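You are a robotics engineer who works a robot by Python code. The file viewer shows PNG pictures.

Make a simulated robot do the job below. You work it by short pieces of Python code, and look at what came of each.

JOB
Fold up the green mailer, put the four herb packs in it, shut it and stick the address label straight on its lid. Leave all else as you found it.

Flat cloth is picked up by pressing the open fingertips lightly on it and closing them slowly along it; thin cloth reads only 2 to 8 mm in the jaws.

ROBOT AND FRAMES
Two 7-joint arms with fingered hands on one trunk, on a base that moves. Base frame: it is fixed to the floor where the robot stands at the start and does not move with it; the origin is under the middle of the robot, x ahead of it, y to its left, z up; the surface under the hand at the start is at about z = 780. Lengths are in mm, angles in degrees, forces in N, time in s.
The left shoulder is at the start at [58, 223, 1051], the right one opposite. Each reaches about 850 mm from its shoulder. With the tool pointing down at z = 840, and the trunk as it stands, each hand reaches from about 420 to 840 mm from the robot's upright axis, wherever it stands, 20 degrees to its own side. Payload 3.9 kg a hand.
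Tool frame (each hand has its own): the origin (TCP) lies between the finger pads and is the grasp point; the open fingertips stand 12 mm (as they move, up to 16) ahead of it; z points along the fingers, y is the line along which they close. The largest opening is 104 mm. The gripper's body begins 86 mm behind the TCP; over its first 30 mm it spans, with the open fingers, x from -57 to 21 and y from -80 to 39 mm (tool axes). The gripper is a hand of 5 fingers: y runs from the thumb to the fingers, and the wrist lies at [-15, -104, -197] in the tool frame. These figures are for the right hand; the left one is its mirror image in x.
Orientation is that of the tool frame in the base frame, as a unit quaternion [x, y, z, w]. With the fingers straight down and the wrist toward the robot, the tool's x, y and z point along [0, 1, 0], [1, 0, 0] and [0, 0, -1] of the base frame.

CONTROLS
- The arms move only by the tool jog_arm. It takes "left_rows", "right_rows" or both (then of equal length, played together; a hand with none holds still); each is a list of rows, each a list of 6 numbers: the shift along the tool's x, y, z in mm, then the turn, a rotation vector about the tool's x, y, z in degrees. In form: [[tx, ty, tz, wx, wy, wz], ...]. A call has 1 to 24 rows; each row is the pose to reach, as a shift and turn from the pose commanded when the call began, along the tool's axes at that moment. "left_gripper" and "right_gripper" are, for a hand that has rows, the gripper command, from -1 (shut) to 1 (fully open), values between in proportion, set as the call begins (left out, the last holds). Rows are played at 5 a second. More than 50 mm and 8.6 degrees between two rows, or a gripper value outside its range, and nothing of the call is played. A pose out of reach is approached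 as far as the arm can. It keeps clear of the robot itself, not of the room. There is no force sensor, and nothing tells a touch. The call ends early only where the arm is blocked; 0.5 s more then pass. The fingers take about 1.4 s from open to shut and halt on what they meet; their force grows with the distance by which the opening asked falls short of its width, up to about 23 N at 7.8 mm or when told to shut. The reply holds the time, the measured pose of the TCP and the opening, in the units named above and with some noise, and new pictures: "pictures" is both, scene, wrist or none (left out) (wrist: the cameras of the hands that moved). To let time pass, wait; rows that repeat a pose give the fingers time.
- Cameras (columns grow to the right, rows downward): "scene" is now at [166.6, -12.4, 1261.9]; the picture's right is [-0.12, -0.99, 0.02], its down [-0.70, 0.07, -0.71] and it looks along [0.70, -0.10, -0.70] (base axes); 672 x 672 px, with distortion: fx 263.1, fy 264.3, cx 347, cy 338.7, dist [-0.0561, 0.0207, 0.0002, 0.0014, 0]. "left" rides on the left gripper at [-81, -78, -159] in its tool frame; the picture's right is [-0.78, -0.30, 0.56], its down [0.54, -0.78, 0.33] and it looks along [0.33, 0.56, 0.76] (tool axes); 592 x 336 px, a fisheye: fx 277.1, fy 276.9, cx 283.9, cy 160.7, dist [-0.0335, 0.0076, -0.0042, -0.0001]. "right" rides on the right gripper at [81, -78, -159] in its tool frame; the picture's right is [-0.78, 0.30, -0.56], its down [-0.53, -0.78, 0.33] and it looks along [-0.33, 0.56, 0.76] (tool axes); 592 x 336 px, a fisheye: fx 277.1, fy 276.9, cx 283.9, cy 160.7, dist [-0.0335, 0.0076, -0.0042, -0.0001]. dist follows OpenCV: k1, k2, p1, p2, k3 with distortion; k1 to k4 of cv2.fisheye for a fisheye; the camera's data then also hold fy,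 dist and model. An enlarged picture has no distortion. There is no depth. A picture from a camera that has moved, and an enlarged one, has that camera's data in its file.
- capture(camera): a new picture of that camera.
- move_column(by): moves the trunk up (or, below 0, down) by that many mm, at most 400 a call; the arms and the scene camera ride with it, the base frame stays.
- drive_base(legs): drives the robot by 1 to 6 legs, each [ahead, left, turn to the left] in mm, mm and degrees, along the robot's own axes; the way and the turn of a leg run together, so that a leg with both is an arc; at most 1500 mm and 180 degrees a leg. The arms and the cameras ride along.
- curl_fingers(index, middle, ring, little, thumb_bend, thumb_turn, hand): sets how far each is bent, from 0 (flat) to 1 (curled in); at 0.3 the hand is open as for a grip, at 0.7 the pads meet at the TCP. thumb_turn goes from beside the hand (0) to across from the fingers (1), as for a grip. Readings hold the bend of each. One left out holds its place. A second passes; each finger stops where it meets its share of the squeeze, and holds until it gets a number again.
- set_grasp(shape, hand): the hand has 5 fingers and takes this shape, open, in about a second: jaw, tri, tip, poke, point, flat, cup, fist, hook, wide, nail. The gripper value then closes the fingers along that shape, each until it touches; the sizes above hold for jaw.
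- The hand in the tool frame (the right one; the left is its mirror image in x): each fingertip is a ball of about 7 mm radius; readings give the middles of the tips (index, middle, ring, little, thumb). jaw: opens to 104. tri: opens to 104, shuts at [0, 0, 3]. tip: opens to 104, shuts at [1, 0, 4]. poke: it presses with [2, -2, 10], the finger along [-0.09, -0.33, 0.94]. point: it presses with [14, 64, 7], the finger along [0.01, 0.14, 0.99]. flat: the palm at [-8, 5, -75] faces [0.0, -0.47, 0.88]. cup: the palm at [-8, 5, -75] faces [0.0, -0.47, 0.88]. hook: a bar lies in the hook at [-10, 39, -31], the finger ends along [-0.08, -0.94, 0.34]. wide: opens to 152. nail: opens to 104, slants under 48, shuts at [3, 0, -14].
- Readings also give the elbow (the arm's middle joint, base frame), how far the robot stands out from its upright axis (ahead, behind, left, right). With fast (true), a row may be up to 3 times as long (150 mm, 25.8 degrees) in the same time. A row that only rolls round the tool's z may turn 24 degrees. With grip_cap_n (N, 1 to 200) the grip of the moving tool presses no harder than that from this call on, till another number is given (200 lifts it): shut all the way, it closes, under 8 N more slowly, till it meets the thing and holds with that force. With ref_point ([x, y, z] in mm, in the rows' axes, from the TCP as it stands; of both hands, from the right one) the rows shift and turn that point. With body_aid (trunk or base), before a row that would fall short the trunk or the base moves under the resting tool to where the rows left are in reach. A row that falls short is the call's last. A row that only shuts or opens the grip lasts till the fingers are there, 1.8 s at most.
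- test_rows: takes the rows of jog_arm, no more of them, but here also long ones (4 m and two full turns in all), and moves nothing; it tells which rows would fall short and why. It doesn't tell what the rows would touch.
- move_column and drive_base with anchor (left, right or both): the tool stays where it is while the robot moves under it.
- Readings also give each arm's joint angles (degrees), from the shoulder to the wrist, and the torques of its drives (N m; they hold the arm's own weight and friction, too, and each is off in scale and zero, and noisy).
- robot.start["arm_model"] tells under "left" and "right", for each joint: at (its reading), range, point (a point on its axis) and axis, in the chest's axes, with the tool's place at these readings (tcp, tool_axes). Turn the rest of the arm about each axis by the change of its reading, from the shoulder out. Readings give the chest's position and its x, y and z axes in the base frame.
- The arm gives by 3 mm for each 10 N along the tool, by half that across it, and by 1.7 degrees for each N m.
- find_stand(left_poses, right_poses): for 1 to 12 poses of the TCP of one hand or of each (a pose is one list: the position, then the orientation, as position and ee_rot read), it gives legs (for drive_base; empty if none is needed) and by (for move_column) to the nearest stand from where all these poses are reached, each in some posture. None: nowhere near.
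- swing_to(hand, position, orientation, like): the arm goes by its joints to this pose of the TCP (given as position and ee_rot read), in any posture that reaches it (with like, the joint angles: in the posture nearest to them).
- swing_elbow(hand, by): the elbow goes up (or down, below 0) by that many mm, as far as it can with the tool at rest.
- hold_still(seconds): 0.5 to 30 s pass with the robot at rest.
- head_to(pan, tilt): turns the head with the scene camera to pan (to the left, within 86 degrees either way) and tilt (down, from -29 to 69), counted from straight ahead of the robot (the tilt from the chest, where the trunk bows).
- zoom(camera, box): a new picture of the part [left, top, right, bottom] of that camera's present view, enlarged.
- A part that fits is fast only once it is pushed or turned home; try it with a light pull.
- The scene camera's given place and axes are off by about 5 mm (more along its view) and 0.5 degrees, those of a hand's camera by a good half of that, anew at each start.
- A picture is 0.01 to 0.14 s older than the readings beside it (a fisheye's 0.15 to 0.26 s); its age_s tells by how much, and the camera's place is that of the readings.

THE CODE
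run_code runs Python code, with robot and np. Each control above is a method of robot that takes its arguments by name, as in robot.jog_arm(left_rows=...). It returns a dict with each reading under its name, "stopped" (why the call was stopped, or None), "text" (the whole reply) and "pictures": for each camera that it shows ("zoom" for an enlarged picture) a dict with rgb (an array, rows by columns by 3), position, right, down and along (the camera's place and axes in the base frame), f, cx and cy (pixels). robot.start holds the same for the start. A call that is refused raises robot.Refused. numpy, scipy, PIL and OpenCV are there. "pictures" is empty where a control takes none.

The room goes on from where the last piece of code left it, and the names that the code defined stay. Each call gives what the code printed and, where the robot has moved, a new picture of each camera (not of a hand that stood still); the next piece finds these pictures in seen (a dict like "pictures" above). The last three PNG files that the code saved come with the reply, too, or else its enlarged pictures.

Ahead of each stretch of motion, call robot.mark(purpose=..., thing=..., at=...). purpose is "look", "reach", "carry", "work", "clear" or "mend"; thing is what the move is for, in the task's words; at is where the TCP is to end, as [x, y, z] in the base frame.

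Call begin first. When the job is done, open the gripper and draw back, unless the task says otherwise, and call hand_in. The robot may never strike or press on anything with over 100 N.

Request:
begin()

```text
The code runs in /workdir/runs/start0.
time_s: 0.0
left_position: [578.8, 173.9, 1000.2]
left_ee_rot: [0.707, 0.707, -0.001, -0.001]
left_finger_gap: 103.5
left_shape: jaw
left_bend: [0.3, 0.3, 0.3, 0.3, 0.3, 0.97]
left_fingertips: [[-6.6, 58.0, 3.4], [10.8, 59.1, 4.3], [28.0, 59.5, -0.5], [43.0, 58.3, -18.6], [0.4, -59.5, 2.1]]
left_joint angles: [80.7, 23.6, -31.6, 98.5, 39.3, -114.4, 35.9]
left_joint torques: [21.76, 0.67, 4.73, 2.22, -0.18, 0.74, -0.01]
left_elbow: [351.7, 344.9, 967.7]
right_position: [389.0, -279.7, 985.5]
right_ee_rot: [0.707, 0.708, -0.001, -0.001]
right_finger_gap: 103.6
right_shape: jaw
right_bend: [0.3, 0.3, 0.3, 0.3, 0.3, 0.97]
right_fingertips: [[6.0, 57.8, 2.9], [-10.9, 58.7, 3.8], [-27.6, 58.5, 0.4], [-42.9, 57.0, -18.8], [-0.7, -58.9, 1.8]]
right_joint angles: [11.4, 118.0, 18.6, 136.5, 92.3, -60.2, 58.9]
right_joint torques: [5.17, 8.6, 4.85, -4.31, -0.56, 0.49, 0.06]
right_elbow: [74.1, -509.5, 1210.9]
trunk travel left (down, up): [-175.0, 216.0]
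robot x, y, heading: [-0.8, -0.9, 0.0]
stands out: [655.0, 424.0, 420.0, 589.0]
chest position: [20.5, -0.8, 1056.1]
chest axes: [[0.9858, 0.0001, -0.1679], [0.0, 1.0, 0.0008], [0.1679, -0.0008, 0.9858]]
head pan, tilt: [-7.2, 35.0]
at 0 s; pictures: scene, right, left
```

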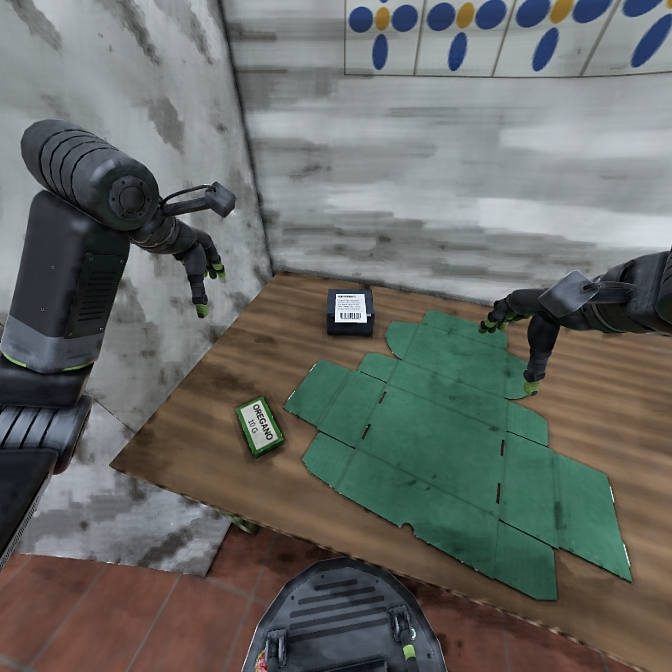

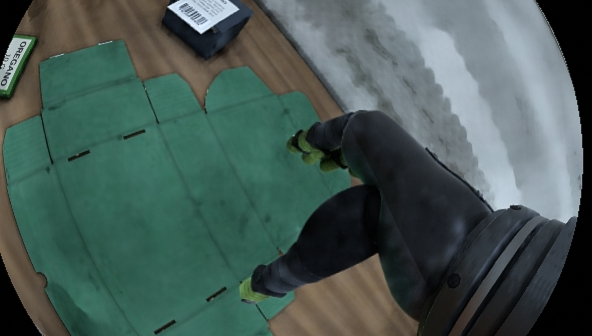

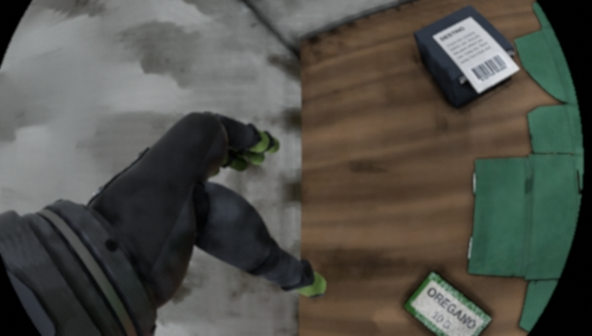

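```python
import numpy as np, cv2, json
from PIL import Image
s=robot.start
print(s.keys())
for k,v in s['pictures'].items():
    print(k,{a:(b if a!='rgb' else b.shape) for a,b in v.items()})
print(s['arm_model'])
z1=robot.zoom(camera='scene',box=[220,270,672,672])
Image.fromarray(z1['pictures']['zoom']['rgb']).save('z1.png')
print({a:(b if a!='rgb' else b.shape) for a,b in z1['pictures']['zoom'].items()})
z2=robot.zoom(camera='scene',box=[220,380,310,470])
Image.fromarray(z2['pictures']['zoom']['rgb']).save('z2.png')
z3=robot.zoom(camera='scene',box=[305,265,395,355])
Image.fromarray(z3['pictures']['zoom']['rgb']).save('z3.png')
```

```text
dict_keys(['stopped', 'text', 'time_s', 'left_position', 'left_ee_rot', 'left_finger_gap', 'left_shape', 'left_bend', 'left_fingertips', 'left_joint angles', 'left_joint torques', 'left_elbow', 'right_position', 'right_ee_rot', 'right_finger_gap', 'right_shape', 'right_bend', 'right_fingertips', 'right_joint angles', 'right_joint torques', 'right_elbow', 'trunk travel left (down, up)', 'robot x, y, heading', 'stands out', 'chest position', 'chest axes', 'head pan, tilt', 'pictures', 'arm_model'])
scene {'position': array([ 166.6,  -12.4, 1261.9]), 'right': array([-0.1239, -0.9921,  0.0203]), 'down': array([-0.6985,  0.0727, -0.712 ]), 'along': array([ 0.7048, -0.1024, -0.7019]), 'f': 263.1, 'cx': 347.0, 'cy': 338.7, 'fy': 264.3, 'dist': array([-0.0561,  0.0207,  0.0002,  0.0014,  0.    ]), 'model': 'radial', 'age_s': 0.11, 'rgb': (672, 672, 3)}
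right {'position': array([ 311.8, -199.7, 1144.2]), 'right': array([ 0.2968, -0.7772,  0.5549]), 'down': array([-0.778 , -0.5337, -0.3314]), 'along': array([ 0.5537, -0.3333, -0.763 ]), 'f': 277.1, 'cx': 283.9, 'cy': 160.7, 'fy': 276.9, 'dist': array([-0.0335,  0.0076, -0.0042, -0.0001]), 'model': 'fisheye', 'age_s': 0.183, 'rgb': (336, 592, 3)}
left {'position': array([ 500.7,   93.7, 1160.2]), 'right': array([-0.2972, -0.7754, -0.5573]), 'down': array([-0.7767,  0.5357, -0.3311]), 'along': array([ 0.5553,  0.3345, -0.7615]), 'f': 277.1, 'cx': 283.9, 'cy': 160.7, 'fy': 276.9, 'dist': array([-0.0335,  0.0076, -0.0042, -0.0001]), 'model': 'fisheye', 'age_s': 0.196, 'rgb': (336, 592, 3)}
{'left': {'at': [80.73, 23.64, -31.63, 98.54, 39.29, -114.38, 35.94], 'range': [[-66.0, 170.0], [-23.0, 147.0], [-147.0, 147.0], [2.0, 144.0], [-164.0, 164.0], [-115.0, 115.0], [-172.0, 172.0]], 'point': [[38.4, 154.4, 0.3], [38.5, 223.9, 0.3], [127.3, 263.3, -14.1], [341.6, 345.6, -31.6], [380.4, 300.4, 47.2], [422.6, 190.6, 215.9], [462.6, 190.6, 178.2]], 'axis': [[-0.0001, -1.0, 0.0008], [0.1597, 0.0008, 0.9872], [-0.9044, -0.4008, 0.1466], [0.2532, -0.7805, -0.5716], [-0.2054, 0.534, -0.8202], [-0.4027, -0.8099, -0.4265], [-0.7277, 0.0007, 0.6859]], 'slides': [False, False, False, False, False, False, False], 'tcp': [558.8, 175.4, 39.1], 'tool_axes': [[0.0002, 1.0, -0.0008], [0.9857, 0.0, 0.1684], [0.1684, -0.0008, -0.9857]]}, 'right': {'at': [11.35, 118.02, 18.62, 136.5, 92.26, -60.24, 58.93], 'range': [[-66.0, 170.0], [-23.0, 147.0], [-147.0, 147.0], [2.0, 144.0], [-164.0, 164.0], [-115.0, 115.0], [-172.0, 172.0]], 'point': [[38.4, -152.7, 0.6], [38.4, -222.2, 0.6], [29.2, -308.9, 45.9], [25.3, -508.3, 161.0], [101.4, -446.3, 172.6], [238.9, -293.4, 169.5], [278.9, -293.5, 131.7]], 'axis':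 [[-0.0001, -1.0, 0.0008], [-0.9802, 0.0, -0.1982], [-0.0932, -0.8824, 0.4611], [-0.4787, 0.4458, 0.7564], [0.6686, 0.7435, -0.0151], [0.5875, -0.5157, 0.6236], [0.7276, -0.0006, -0.686]], 'slides': [False, False, False, False, False, False, False], 'tcp': [375.0, -278.6, -7.4], 'tool_axes': [[0.0001, 1.0, -0.0008], [0.9858, 0.0, 0.1682], [0.1682, -0.0008, -0.9858]]}}
{'position': array([ 166.6,  -12.4, 1261.9]), 'right': array([-0.1239, -0.9921,  0.0203]), 'down': array([-0.6985,  0.0727, -0.712 ]), 'along': array([ 0.7048, -0.1024, -0.7019]), 'f': 378.6, 'cx': 189.7, 'cy': 152.8, 'age_s': 0.11, 'rgb': (672, 672, 3)}
at 0 s; pictures: z1.png, z2.png, z3.png
```

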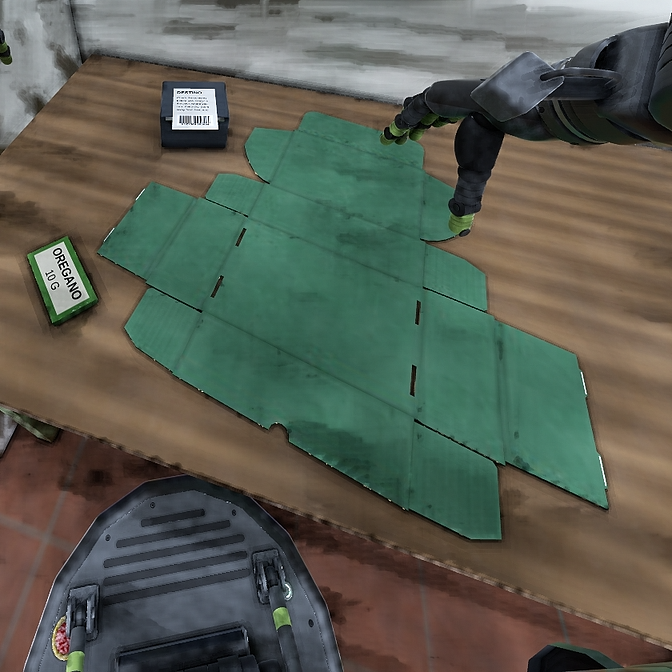

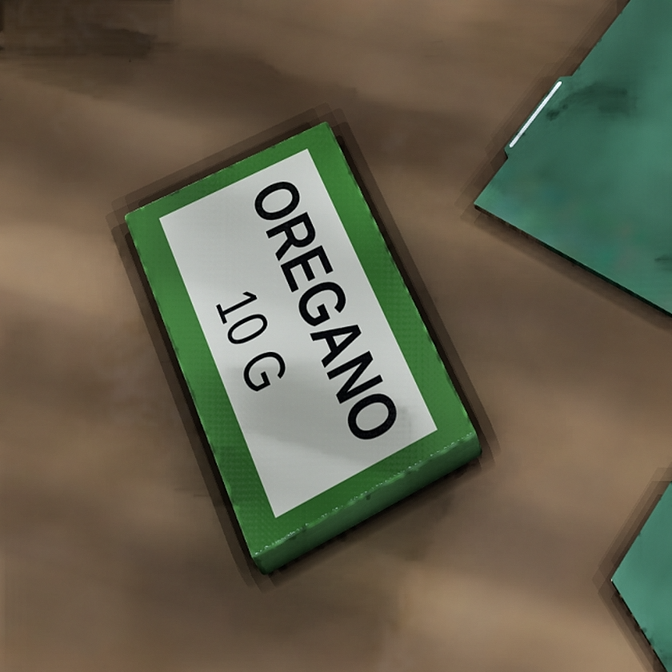

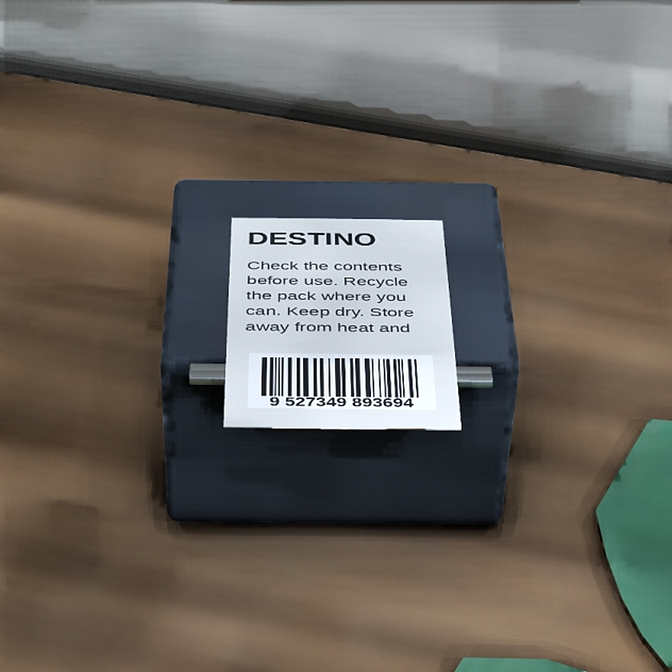

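```python
P0=s['pictures']
robot.mark(purpose='look',thing='herb packs',at=[389,-280,985])
r=robot.head_to(pan=-45,tilt=38)
print(r['text'])
P1=r['pictures']['scene']
```

```text
time_s: 1.4
left_position: [579.0, 174.2, 1000.1]
left_ee_rot: [0.707, 0.707, 0.0, -0.002]
left_finger_gap: 103.5
left_shape: jaw
left_bend: [0.3, 0.3, 0.3, 0.3, 0.3, 0.97]
left_fingertips: [[-6.6, 58.0, 3.4], [10.8, 59.1, 4.3], [28.0, 59.5, -0.5], [43.0, 58.3, -18.6], [0.4, -59.5, 2.1]]
left_joint angles: [80.8, 23.7, -31.7, 98.4, 39.3, -114.4, 35.9]
left_joint torques: [21.67, 0.72, 4.77, 2.42, -0.2, 0.71, 0.0]
left_elbow: [350.7, 343.8, 969.3]
right_position: [389.2, -279.3, 985.2]
right_ee_rot: [0.707, 0.708, -0.001, -0.001]
right_finger_gap: 103.6
right_shape: jaw
right_bend: [0.3, 0.3, 0.3, 0.3, 0.3, 0.97]
right_fingertips: [[6.0, 57.8, 2.9], [-10.9, 58.7, 3.8], [-27.6, 58.5, 0.4], [-42.9, 57.0, -18.8], [-0.7, -58.9, 1.8]]
right_joint angles: [11.2, 118.1, 18.7, 136.5, 92.3, -60.2, 59.0]
right_joint torques: [4.9, 8.68, 4.95, -4.37, -0.52, 0.49, 0.06]
right_elbow: [74.1, -509.5, 1210.9]
trunk travel left (down, up): [-175.0, 216.0]
robot x, y, heading: [-0.8, -0.9, 0.0]
stands out: [655.0, 424.0, 420.0, 589.0]
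chest position: [20.5, -0.8, 1056.1]
chest axes: [[0.9858, 0.0001, -0.1679], [0.0, 1.0, 0.0008], [0.1679, -0.0008, 0.9858]]
head pan, tilt: [-44.9, 38.0]
at 1 s; pictures: scene
```

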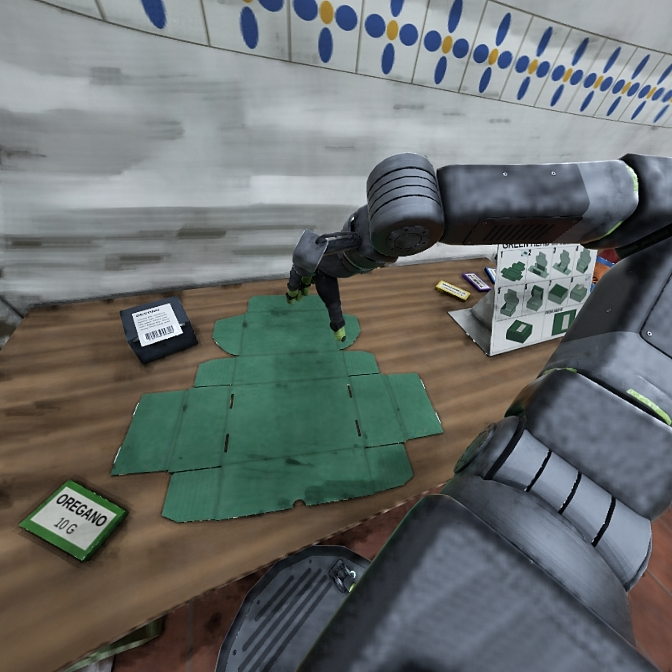

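```python
def Z(cam,box,name):
    z=robot.zoom(camera=cam,box=box)['pictures']['zoom']
    Image.fromarray(z['rgb']).save(name); return z
za=Z('scene',[485,235,610,360],'z1.png')
zb=Z('scene',[420,230,520,330],'z2.png')
zc=Z('scene',[100,230,460,590],'z3.png')
```

```text
at 1 s; pictures: z1.png, z2.png, z3.png
```

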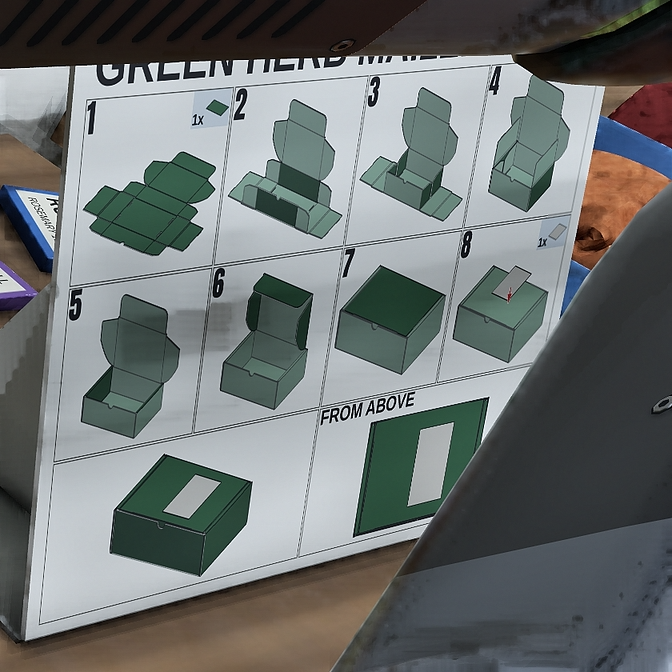

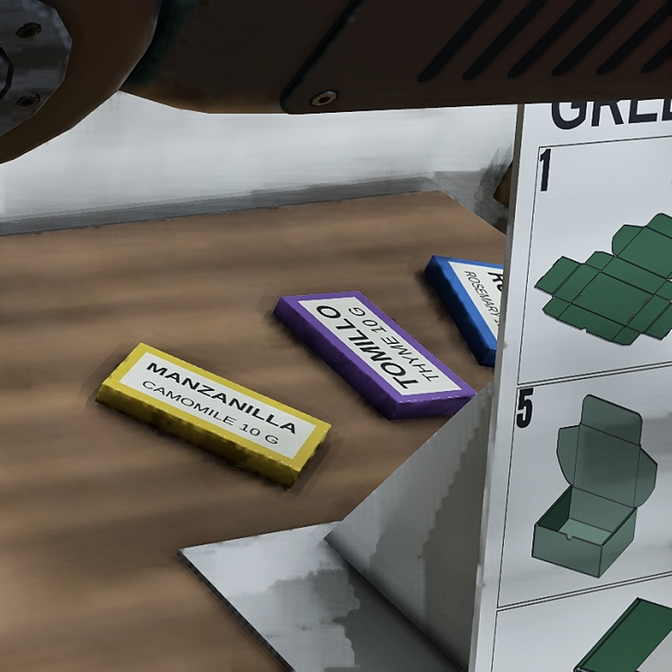

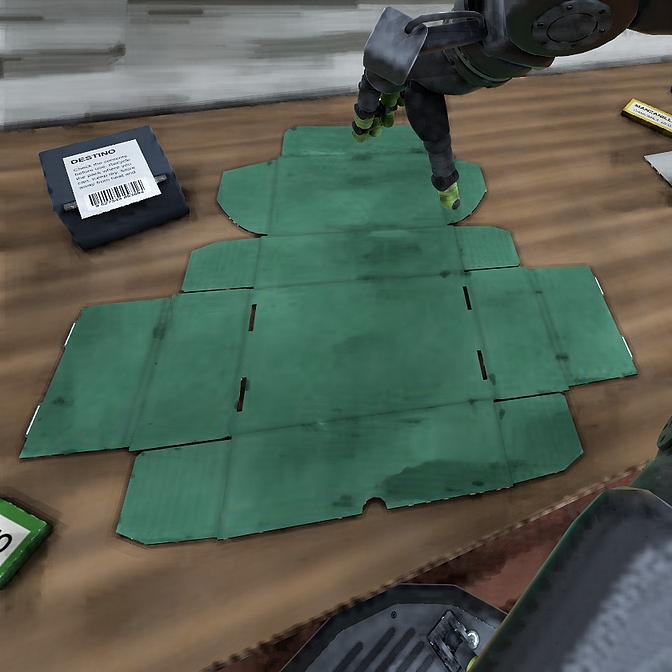

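```python
zd=Z('scene',[495,243,550,298],'z1.png')
ze=Z('scene',[545,240,600,295],'z2.png')
zf=Z('scene',[495,280,585,350],'z3.png')
```

```text
at 1 s; pictures: z1.png, z2.png, z3.png
```

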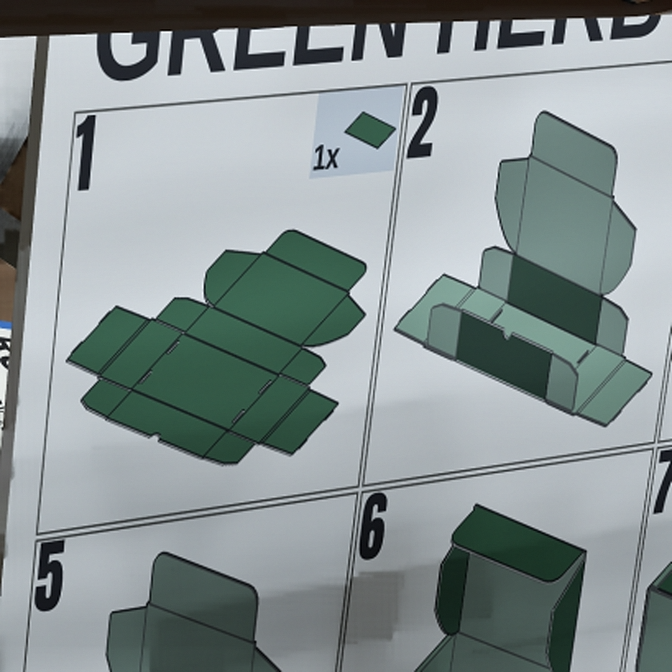

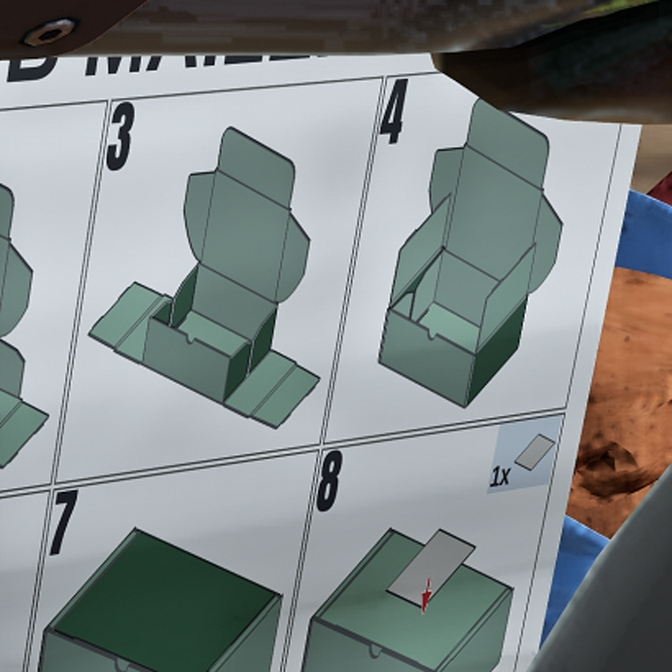

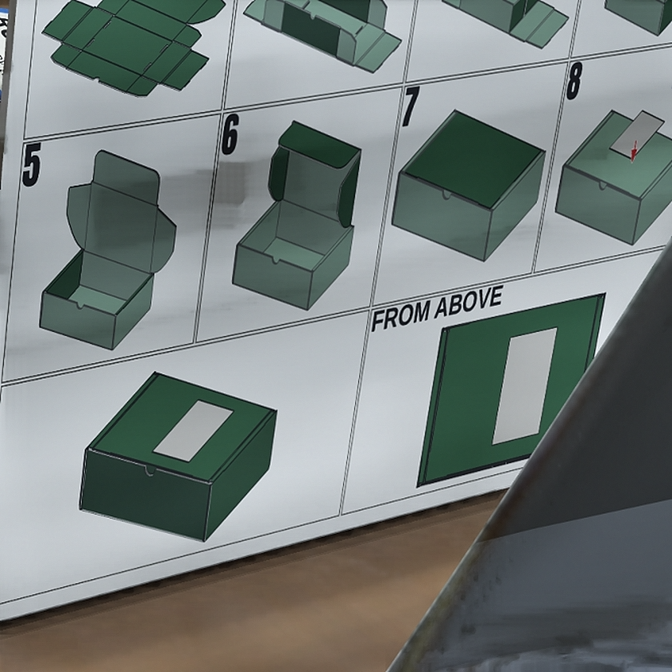

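```python
def proj(c,P):
    P=np.atleast_2d(np.array(P,float)); d=P-c['position']
    x=d@c['right'];y=d@c['down'];z=d@c['along']
    m=c.get('model')
    fy=c.get('fy',c['f'])
    if m=='fisheye':
        r=np.hypot(x,y);th=np.arctan2(r,z);k=c['dist']
        td=th*(1+k[0]*th**2+k[1]*th**4+k[2]*th**6+k[3]*th**8)
        u=td*x/np.maximum(r,1e-9);v=td*y/np.maximum(r,1e-9)
    elif m=='radial':
        a=x/z;b=y/z;k=c['dist'];r2=a*a+b*b
        f=1+k[0]*r2+k[1]*r2**2+k[4]*r2**3
        u=a*f+2*k[2]*a*b+k[3]*(r2+2*a*a);v=b*f+k[2]*(r2+2*b*b)+2*k[3]*a*b
        u=np.where(z>0,u,1e3)
    else:
        u=np.where(z>0,x/z,1e3);v=y/z
    return np.stack([c['f']*u+c['cx'],fy*v+c['cy']],1)
def ray(c,uv):
    uv=np.atleast_2d(np.array(uv,float));m=c.get('model');fy=c.get('fy',c['f'])
    K=np.array([[c['f'],0,c['cx']],[0,fy,c['cy']],[0,0,1]])
    if m=='fisheye':
        u=(uv[:,0]-c['cx'])/c['f'];v=(uv[:,1]-c['cy'])/fy;td=np.hypot(u,v);th=td.copy();k=c['dist']
        for _ in range(30): th=td/(1+k[0]*th**2+k[1]*th**4+k[2]*th**6+k[3]*th**8)
        sc=np.sin(th)/np.maximum(td,1e-9);n=np.stack([u*sc,v*sc,np.cos(th)],1)
    else:
        if m=='radial':
            n=cv2.undistortPointsIter(uv[:,None,:],K,np.array(c['dist']),None,None,(3,100,1e-9))[:,0]
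        else: n=(uv-[c['cx'],c['cy']])/c['f']
        n=np.c_[n,np.ones(len(n))]
    d=n@np.array([c['right'],c['down'],c['along']])
    return d/np.linalg.norm(d,axis=1)[:,None]
def onz(c,uv,z=780):
    d=ray(c,uv);t=(z-c['position'][2])/d[:,2]
    return c['position']+d*t[:,None]
def tri(obs):
    A=np.zeros((3,3));b=np.zeros(3)
    for c,uv in obs:
        d=ray(c,uv)[0];M=np.eye(3)-np.outer(d,d);A+=M;b+=M@c['position']
    p=np.linalg.solve(A,b)
    return p,[np.linalg.norm(np.cross(p-c['position'],ray(c,uv)[0])) for c,uv in obs]
def topview(c,o,ex,ey,xr,yr,z,sc=1.0,grid=50):
    # picture: right = ex, up = ey
    xs=np.arange(xr[0],xr[1],1/sc);ys=np.arange(yr[1],yr[0],-1/sc)
    X,Y=np.meshgrid(xs,ys)
    P=np.array([o[0],o[1],z])+X[...,None]*np.array([ex[0],ex[1],0])+Y[...,None]*np.array([ey[0],ey[1],0])
    uv=proj(c,P.reshape(-1,3)).reshape(X.shape+(2,)).astype(np.float32)
    im=cv2.remap(c['rgb'],uv[...,0],uv[...,1],cv2.INTER_CUBIC).copy()
    if grid:
        ov=im.copy()
        for g in range(int(np.ceil(xr[0]/grid))*grid,int(xr[1]),grid):
            u=int(round((g-xr[0])*sc));cv2.line(ov,(u,0),(u,im.shape[0]),(255,255,0),1)
        for g in range(int(np.ceil(yr[0]/grid))*grid,int(yr[1]),grid):
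            v=int(round((yr[1]-g)*sc));cv2.line(ov,(0,v),(im.shape[1],v),(255,255,0),1)
        im=cv2.addWeighted(ov,0.3,im,0.7,0)
        for g in range(int(np.ceil(xr[0]/grid))*grid,int(xr[1]),grid):
            cv2.putText(im,str(g),(int((g-xr[0])*sc)+2,12),0,0.35,(255,255,255),1)
        for g in range(int(np.ceil(yr[0]/grid))*grid,int(yr[1]),grid):
            cv2.putText(im,str(g),(2,int((yr[1]-g)*sc)-2),0,0.35,(255,255,255),1)
    return im
def sv(im,n): Image.fromarray(im).save(n)
sv(topview(P1,(0,0),(0,-1),(1,0),(-350,1300),(-400,950),780,0.6,100),'z1.png')
sv(topview(z1['pictures']['zoom'],(0,0),(0,-1),(1,0),(-350,650),(0,900),780,1,100),'z2.png')
sv(topview(P0['right'],(0,0),(0,-1),(1,0),(-350,650),(0,900),780,1,100),'z3.png')
```

```text
at 1 s; pictures: z1.png, z2.png, z3.png
```

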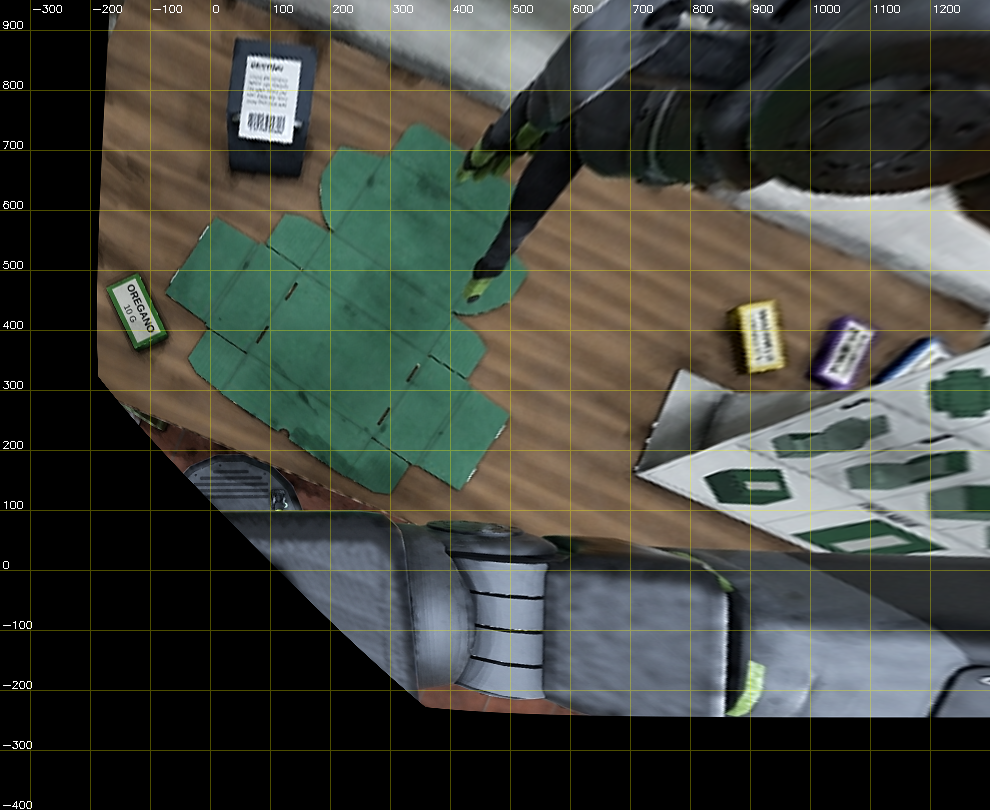

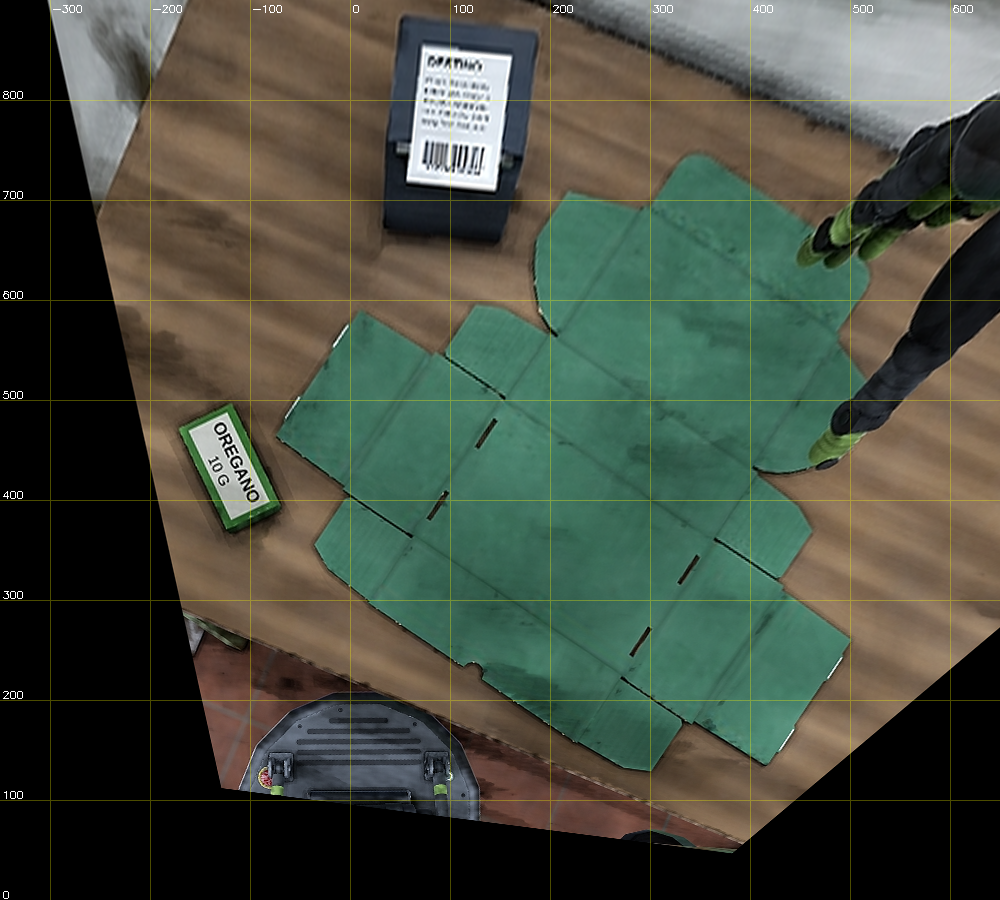

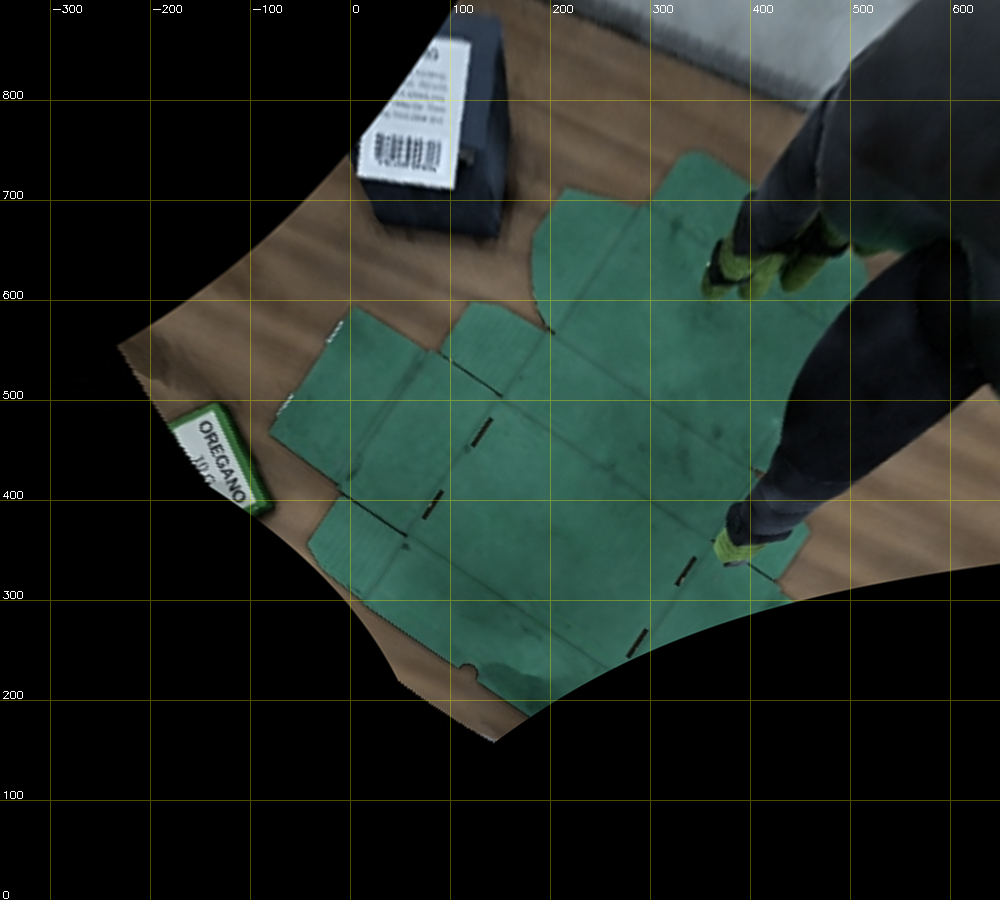

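```python
zs1=Z('scene',[105,380,245,530],'z1.png')
zs2=Z('scene',[335,340,455,500],'z2.png')
zs3=Z('scene',[270,470,350,530],'z3.png')
```

```text
at 1 s; pictures: z1.png, z2.png, z3.png
```

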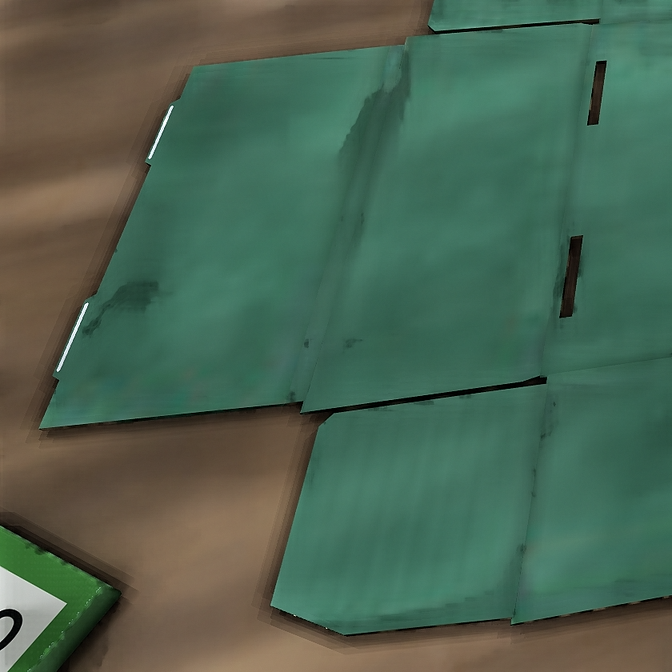

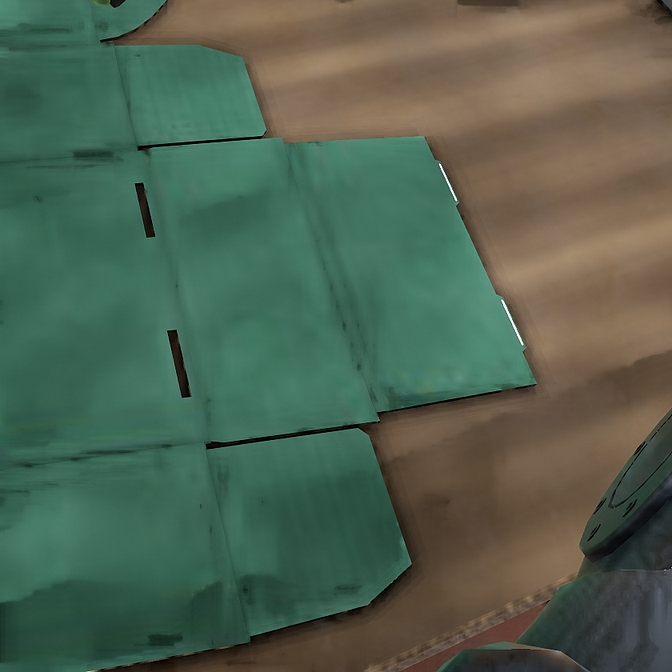

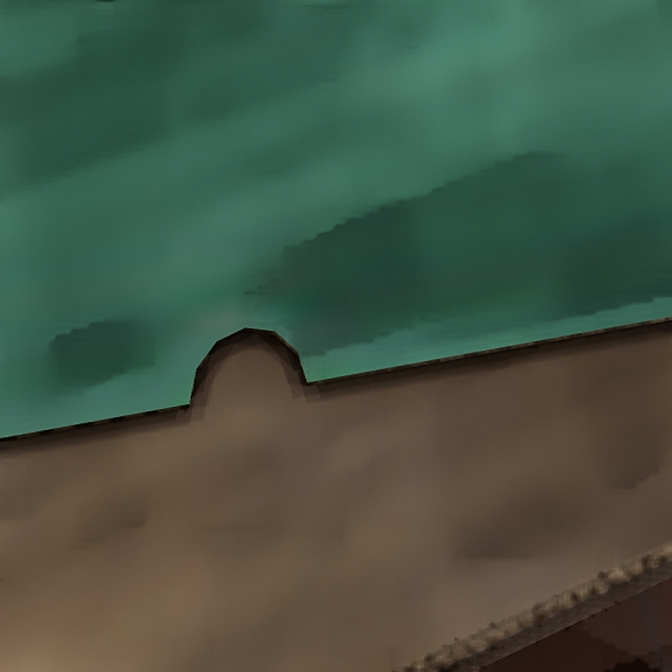

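```python
zr1=Z('right',[0,20,200,220],'z1.png')
zl1=Z('left',[440,100,592,300],'z2.png')
zr2=Z('right',[140,50,340,250],'z3.png')
```

```text
at 1 s; pictures: z1.png, z2.png, z3.png
```

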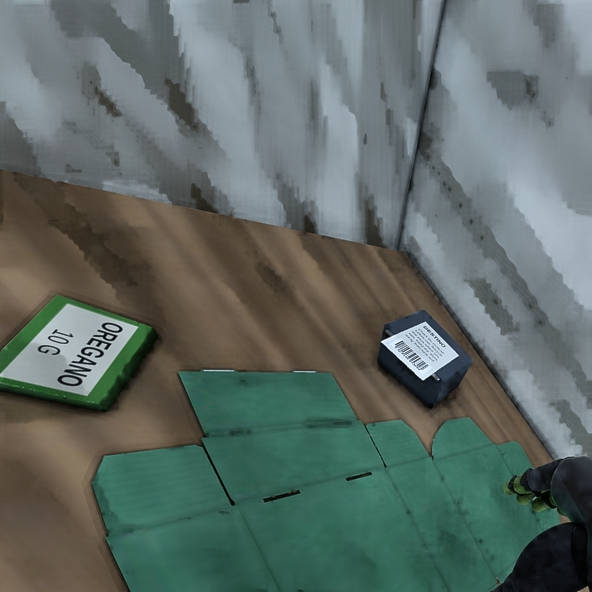

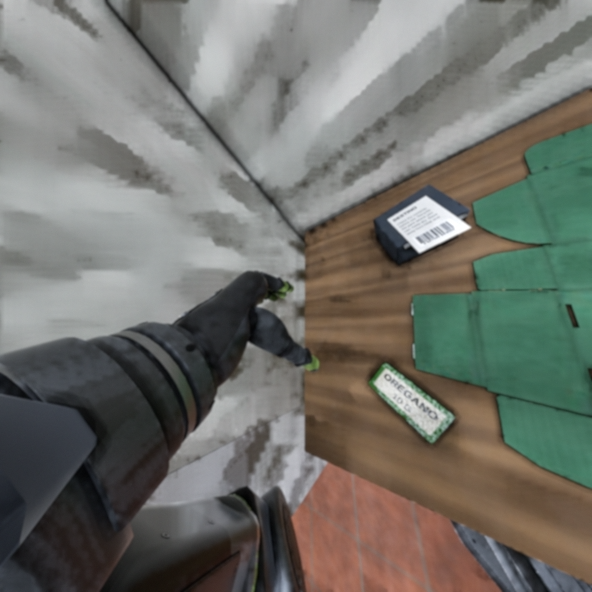

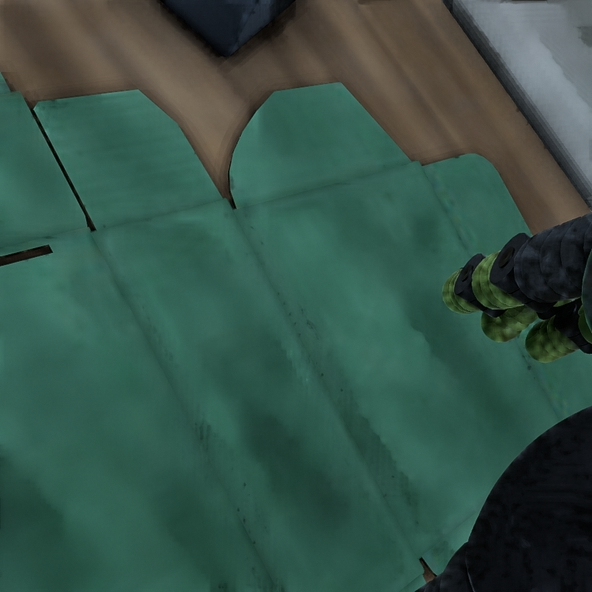

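```python
Z1=z1['pictures']['zoom']
pts={
'L inner near corner':[(zs1,(39,428)),(zr1,(178,372)),(zl1,(415,369)),(Z1,(97,253))],
'L inner far corner':[(zs1,(191,66)),(zr1,(333,373)),(zl1,(412,296)),(Z1,(150,181))],
'base FL':[(zs1,(546,380)),(zr1,(234,504)),(Z1,(201,312))],
'base BL':[(zs1,(599,21)),(zr1,(386,467)),(zr2,(94,230)),(zl1,(557,290)),(Z1,(248,216))],
'L slot far top':[(zs1,(601,61)),(zr1,(371,474)),(zr2,(51,249)),(zl1,(570,304)),(Z1,(243,229))],
'ear FL':[(zs1,(272,606)),(zr1,(92,483)),(zl1,(504,442)),(Z1,(124,328))],
}
for k,o in pts.items():
    p,e=tri(o);print(k,p.round(1),np.round(e,1), [onz(c,uv,781)[0,:2].round(1) for c,uv in o])
```

```text
L inner near corner [467.5  78.6 775. ] [2.4 4.6 2.8 4.2] [array([461.3,  75. ]), array([466.2,  79.8]), array([470.3,  80.5]), array([462.2,  73.4])]
L inner far corner [596.2  -6.7 774.5] [2.5 3.6 1.4 1.4] [array([587.2,  -8.8]), array([595.5,  -7.7]), array([594.2,  -3.6]), array([589.5,  -7.9])]
base FL [362.  -60.1 782.6] [2.5 3.1 1. ] [array([360.1, -60.8]), array([364.8, -57.4]), array([362.4, -61.1])]
base BL [ 505.1 -153.8  775.4] [2.9 1.9 2.1 1.5 3.1] [array([ 497.9, -154.1]), array([ 503.1, -152.7]), array([ 503.2, -152.7]), array([ 506. , -148.8]), array([ 501.3, -155.3])]
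L slot far top [ 482.5 -143.4  776. ] [2.4 1.4 1.6 1.9 0.5] [array([ 476.8, -144.1]), array([ 479.8, -142.9]), array([ 481.2, -142.8]), array([ 484.3, -141.5]), array([ 478.8, -142.2])]
ear FL [350.5  37.7 770.4] [ 5.7 18.2  7.3  7.2] [array([351.9,  36.4]), array([331.8,  27.7]), array([361.6,  42.1]), array([353.9,  35.7])]
at 1 s; pictures: none, as the robot has not moved
```

```python
a=np.radians(-33.7);ev=np.array([np.cos(a),np.sin(a),0]);eu=np.array([np.sin(a),-np.cos(a),0])
O=np.array([362,-213,0.])
sv(topview(Z1,O,eu,ev,(-330,330),(-200,420),780,1.6,50),'z1.png')
sv(topview(zc,O,eu,ev,(-330,330),(-200,420),780,1.6,50),'z2.png')
sv(topview(zs1,O,eu,ev,(-320,-90),(-180,120),780,3.5,10),'z3.png')
```

```text
at 1 s; pictures: z1.png, z2.png, z3.png
```

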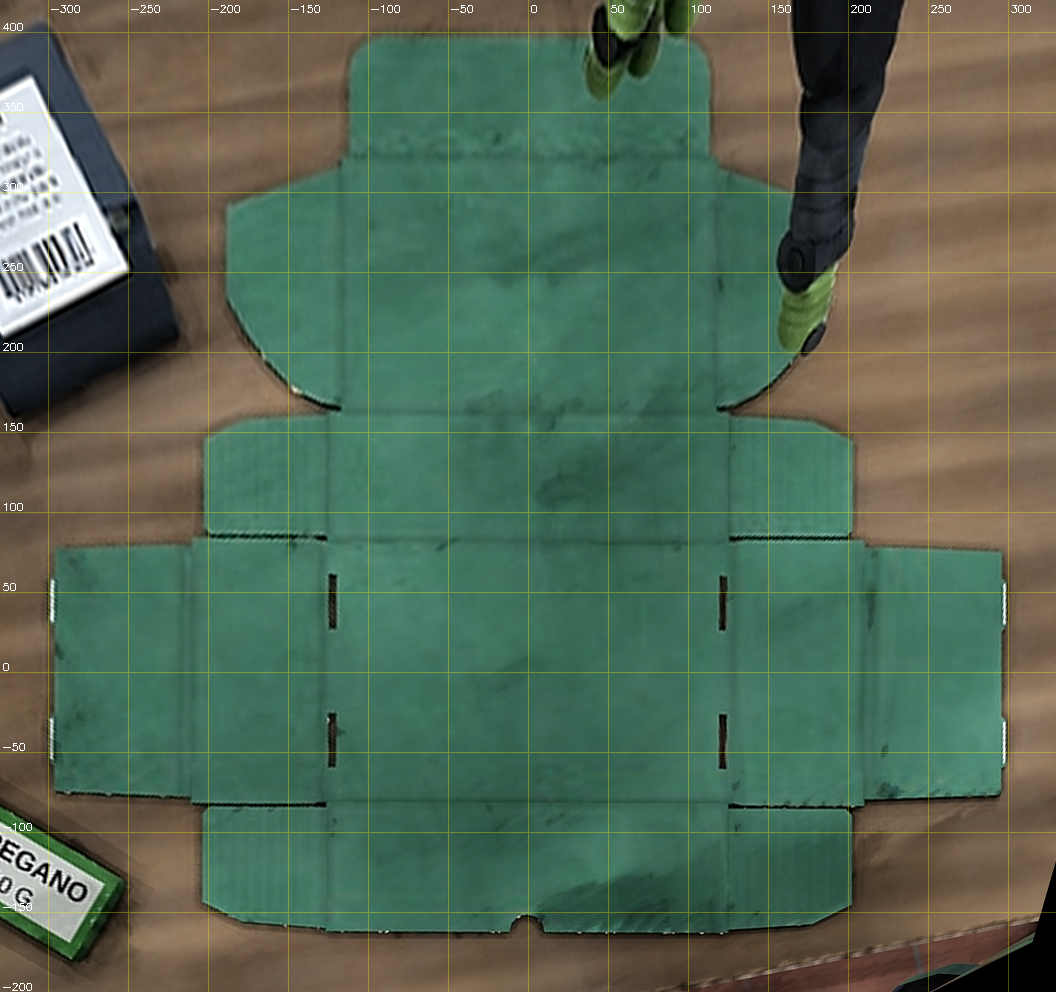

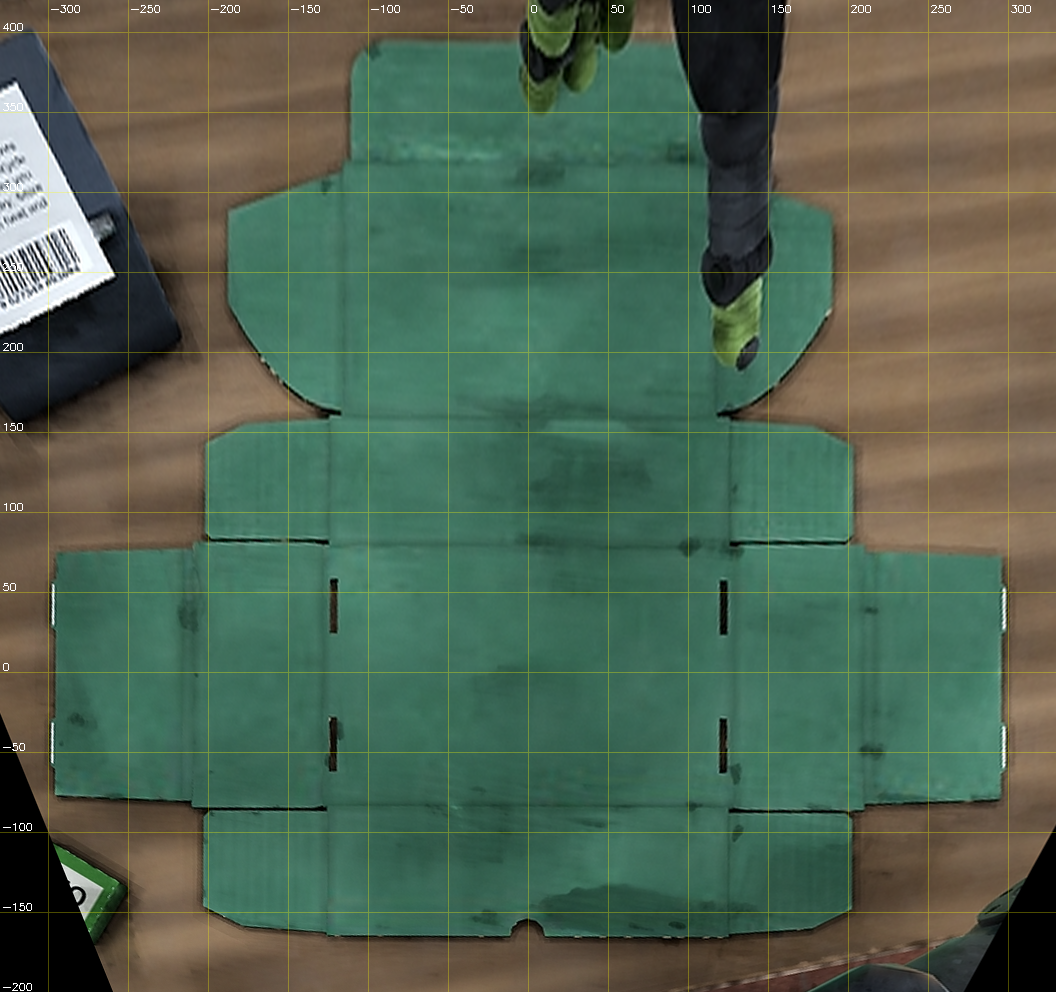

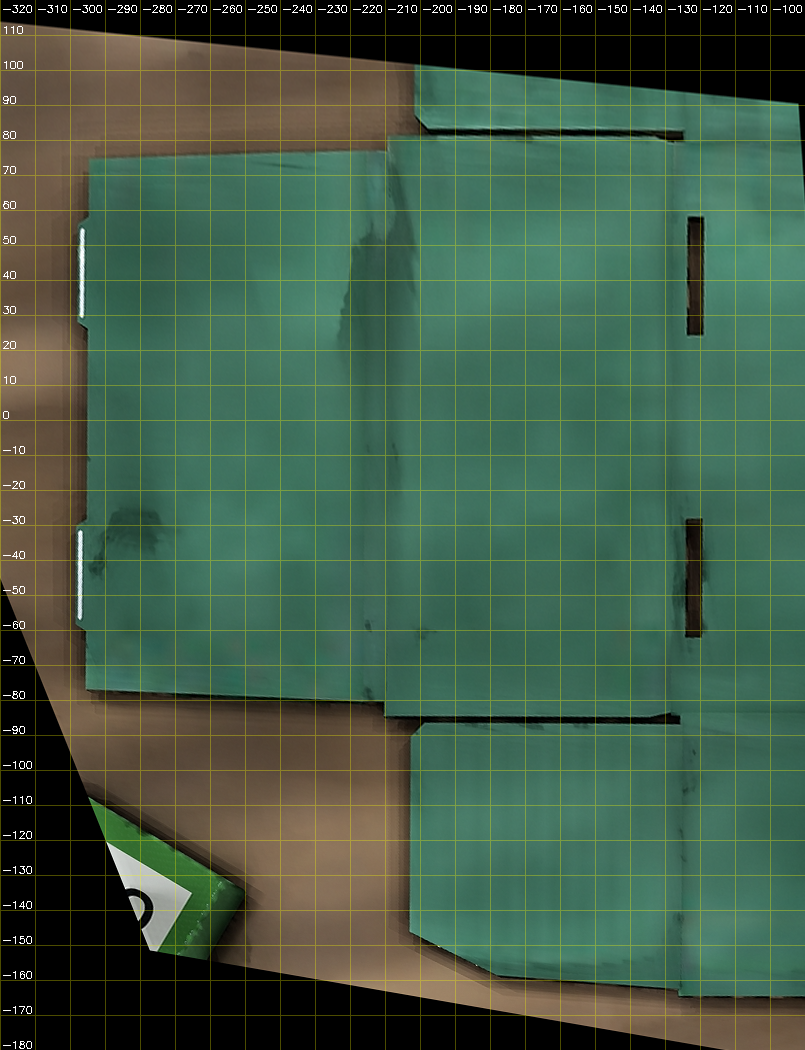

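```python
zt=Z('right',[228,262,284,318],'z1.png')
zi=Z('right',[278,115,340,177],'z2.png')
zh=Z('scene',[275,220,375,350],'z3.png')
```

```text
at 1 s; pictures: z1.png, z2.png, z3.png
```

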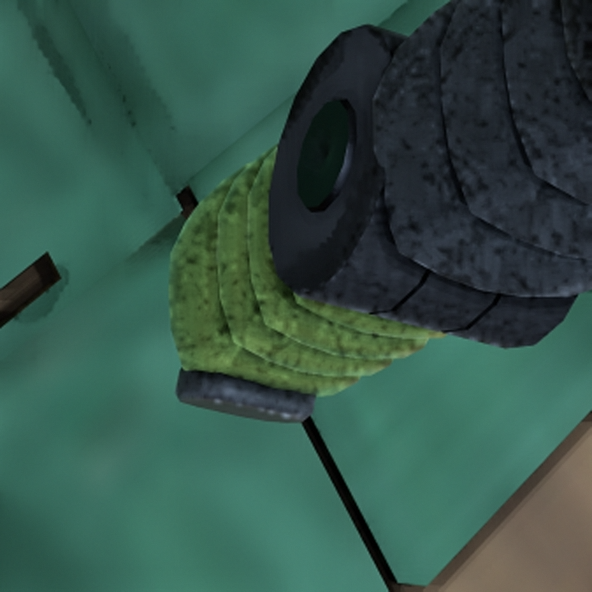

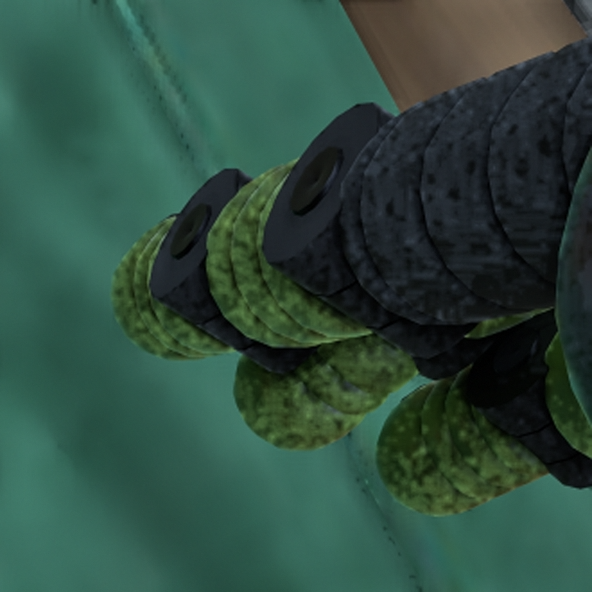

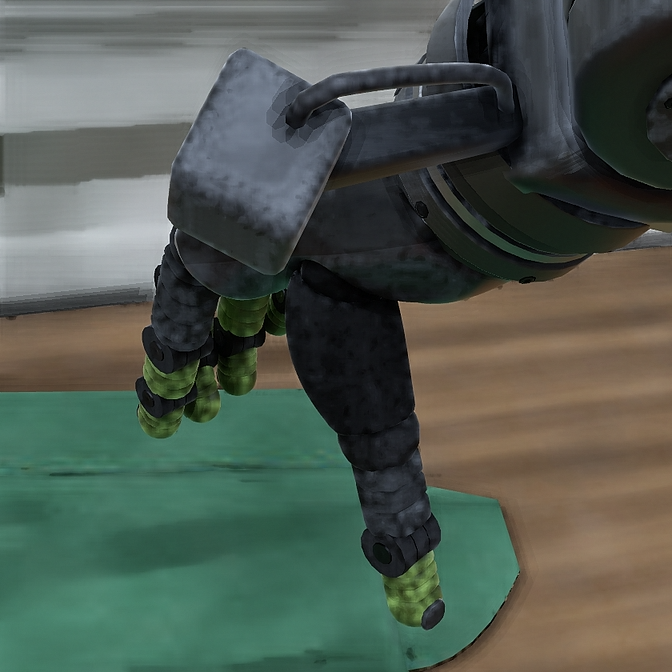

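```python
from scipy.spatial.transform import Rotation as Rot, Slerp
from scipy.optimize import least_squares
np.set_printoptions(suppress=True,precision=1,linewidth=160)
S0=P0['scene']
print('floor',onz(S0,[(205,575),(20,555),(230,522),(100,565)],0))
print('table',onz(S0,[(110,465),(275,273),(500,305),(256,525),(500,620)],778))
print('wall corner',tri([(S0,(274,272)),(P0['left'],(301,52))]))
print('card',onz(P1,[(490,355),(448,312),(560,335)],778))
AM=s['arm_model']
def fk_chest(h,q,allp=False):
    m=AM[h];R=np.eye(3);t=np.zeros(3);pts=[]
    for i in range(7):
        ax=np.array(m['axis'][i]);ax=ax/np.linalg.norm(ax);p=np.array(m['point'][i])
        pts.append(R@p+t)
        Ri=Rot.from_rotvec(ax*np.radians(q[i]-m['at'][i])).as_matrix()
        t=t+R@(p-Ri@p);R=R@Ri
    p=R@np.array(m['tcp'])+t;Rt=R@np.array(m['tool_axes']).T
    return (p,Rt,np.array(pts)) if allp else (p,Rt)
for h in ['left','right']:
    p,R,pts=fk_chest(h,AM[h]['at'],True)
    print(h,(pts-p)@R)
print(robot.find_stand(left_poses=[[362,-213,800,0.707,0.707,0,0]])['text'])
```

```text
floor [[ 281.5  468.3    0. ]
 [ 432.3 1153.3    0. ]
 [ 437.6  407.2    0. ]
 [ 357.5  855.9    0. ]]
table [[ 379.9  377.3  778. ]
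 [1002.8  127.9  778. ]
 [ 751.4 -577.4  778. ]
 [ 262.3  107.8  778. ]
 [ 120.8 -215.1  778. ]]
wall corner (array([971. , 126. , 799.8]), [np.float64(0.8477602743528501), np.float64(0.8477602743527785)])
card [[  159.1  -716.6   778. ]
 [  333.5  -787.    778. ]
 [   38.6 -1001.5   778. ]]
left [[ -21.1 -519.5  -49.4]
 [  48.4 -519.4  -49.4]
 [  87.9 -434.3  -20.3]
 [ 170.2 -226.    33. ]
 [ 125.  -174.5  -38.1]
 [  15.  -104.5 -197.2]
 [  15.1  -71.4 -153.3]]
right [[ 125.9 -330.5  -64.6]
 [  56.4 -330.5  -64.5]
 [ -30.4 -331.9 -110.7]
 [-229.9 -316.4 -224.6]
 [-167.9 -239.4 -223.3]
 [ -15.  -104.4 -197.3]
 [ -15.   -71.3 -153.3]]
legs: []
by: 0.0
at 1 s; pictures: scene
```

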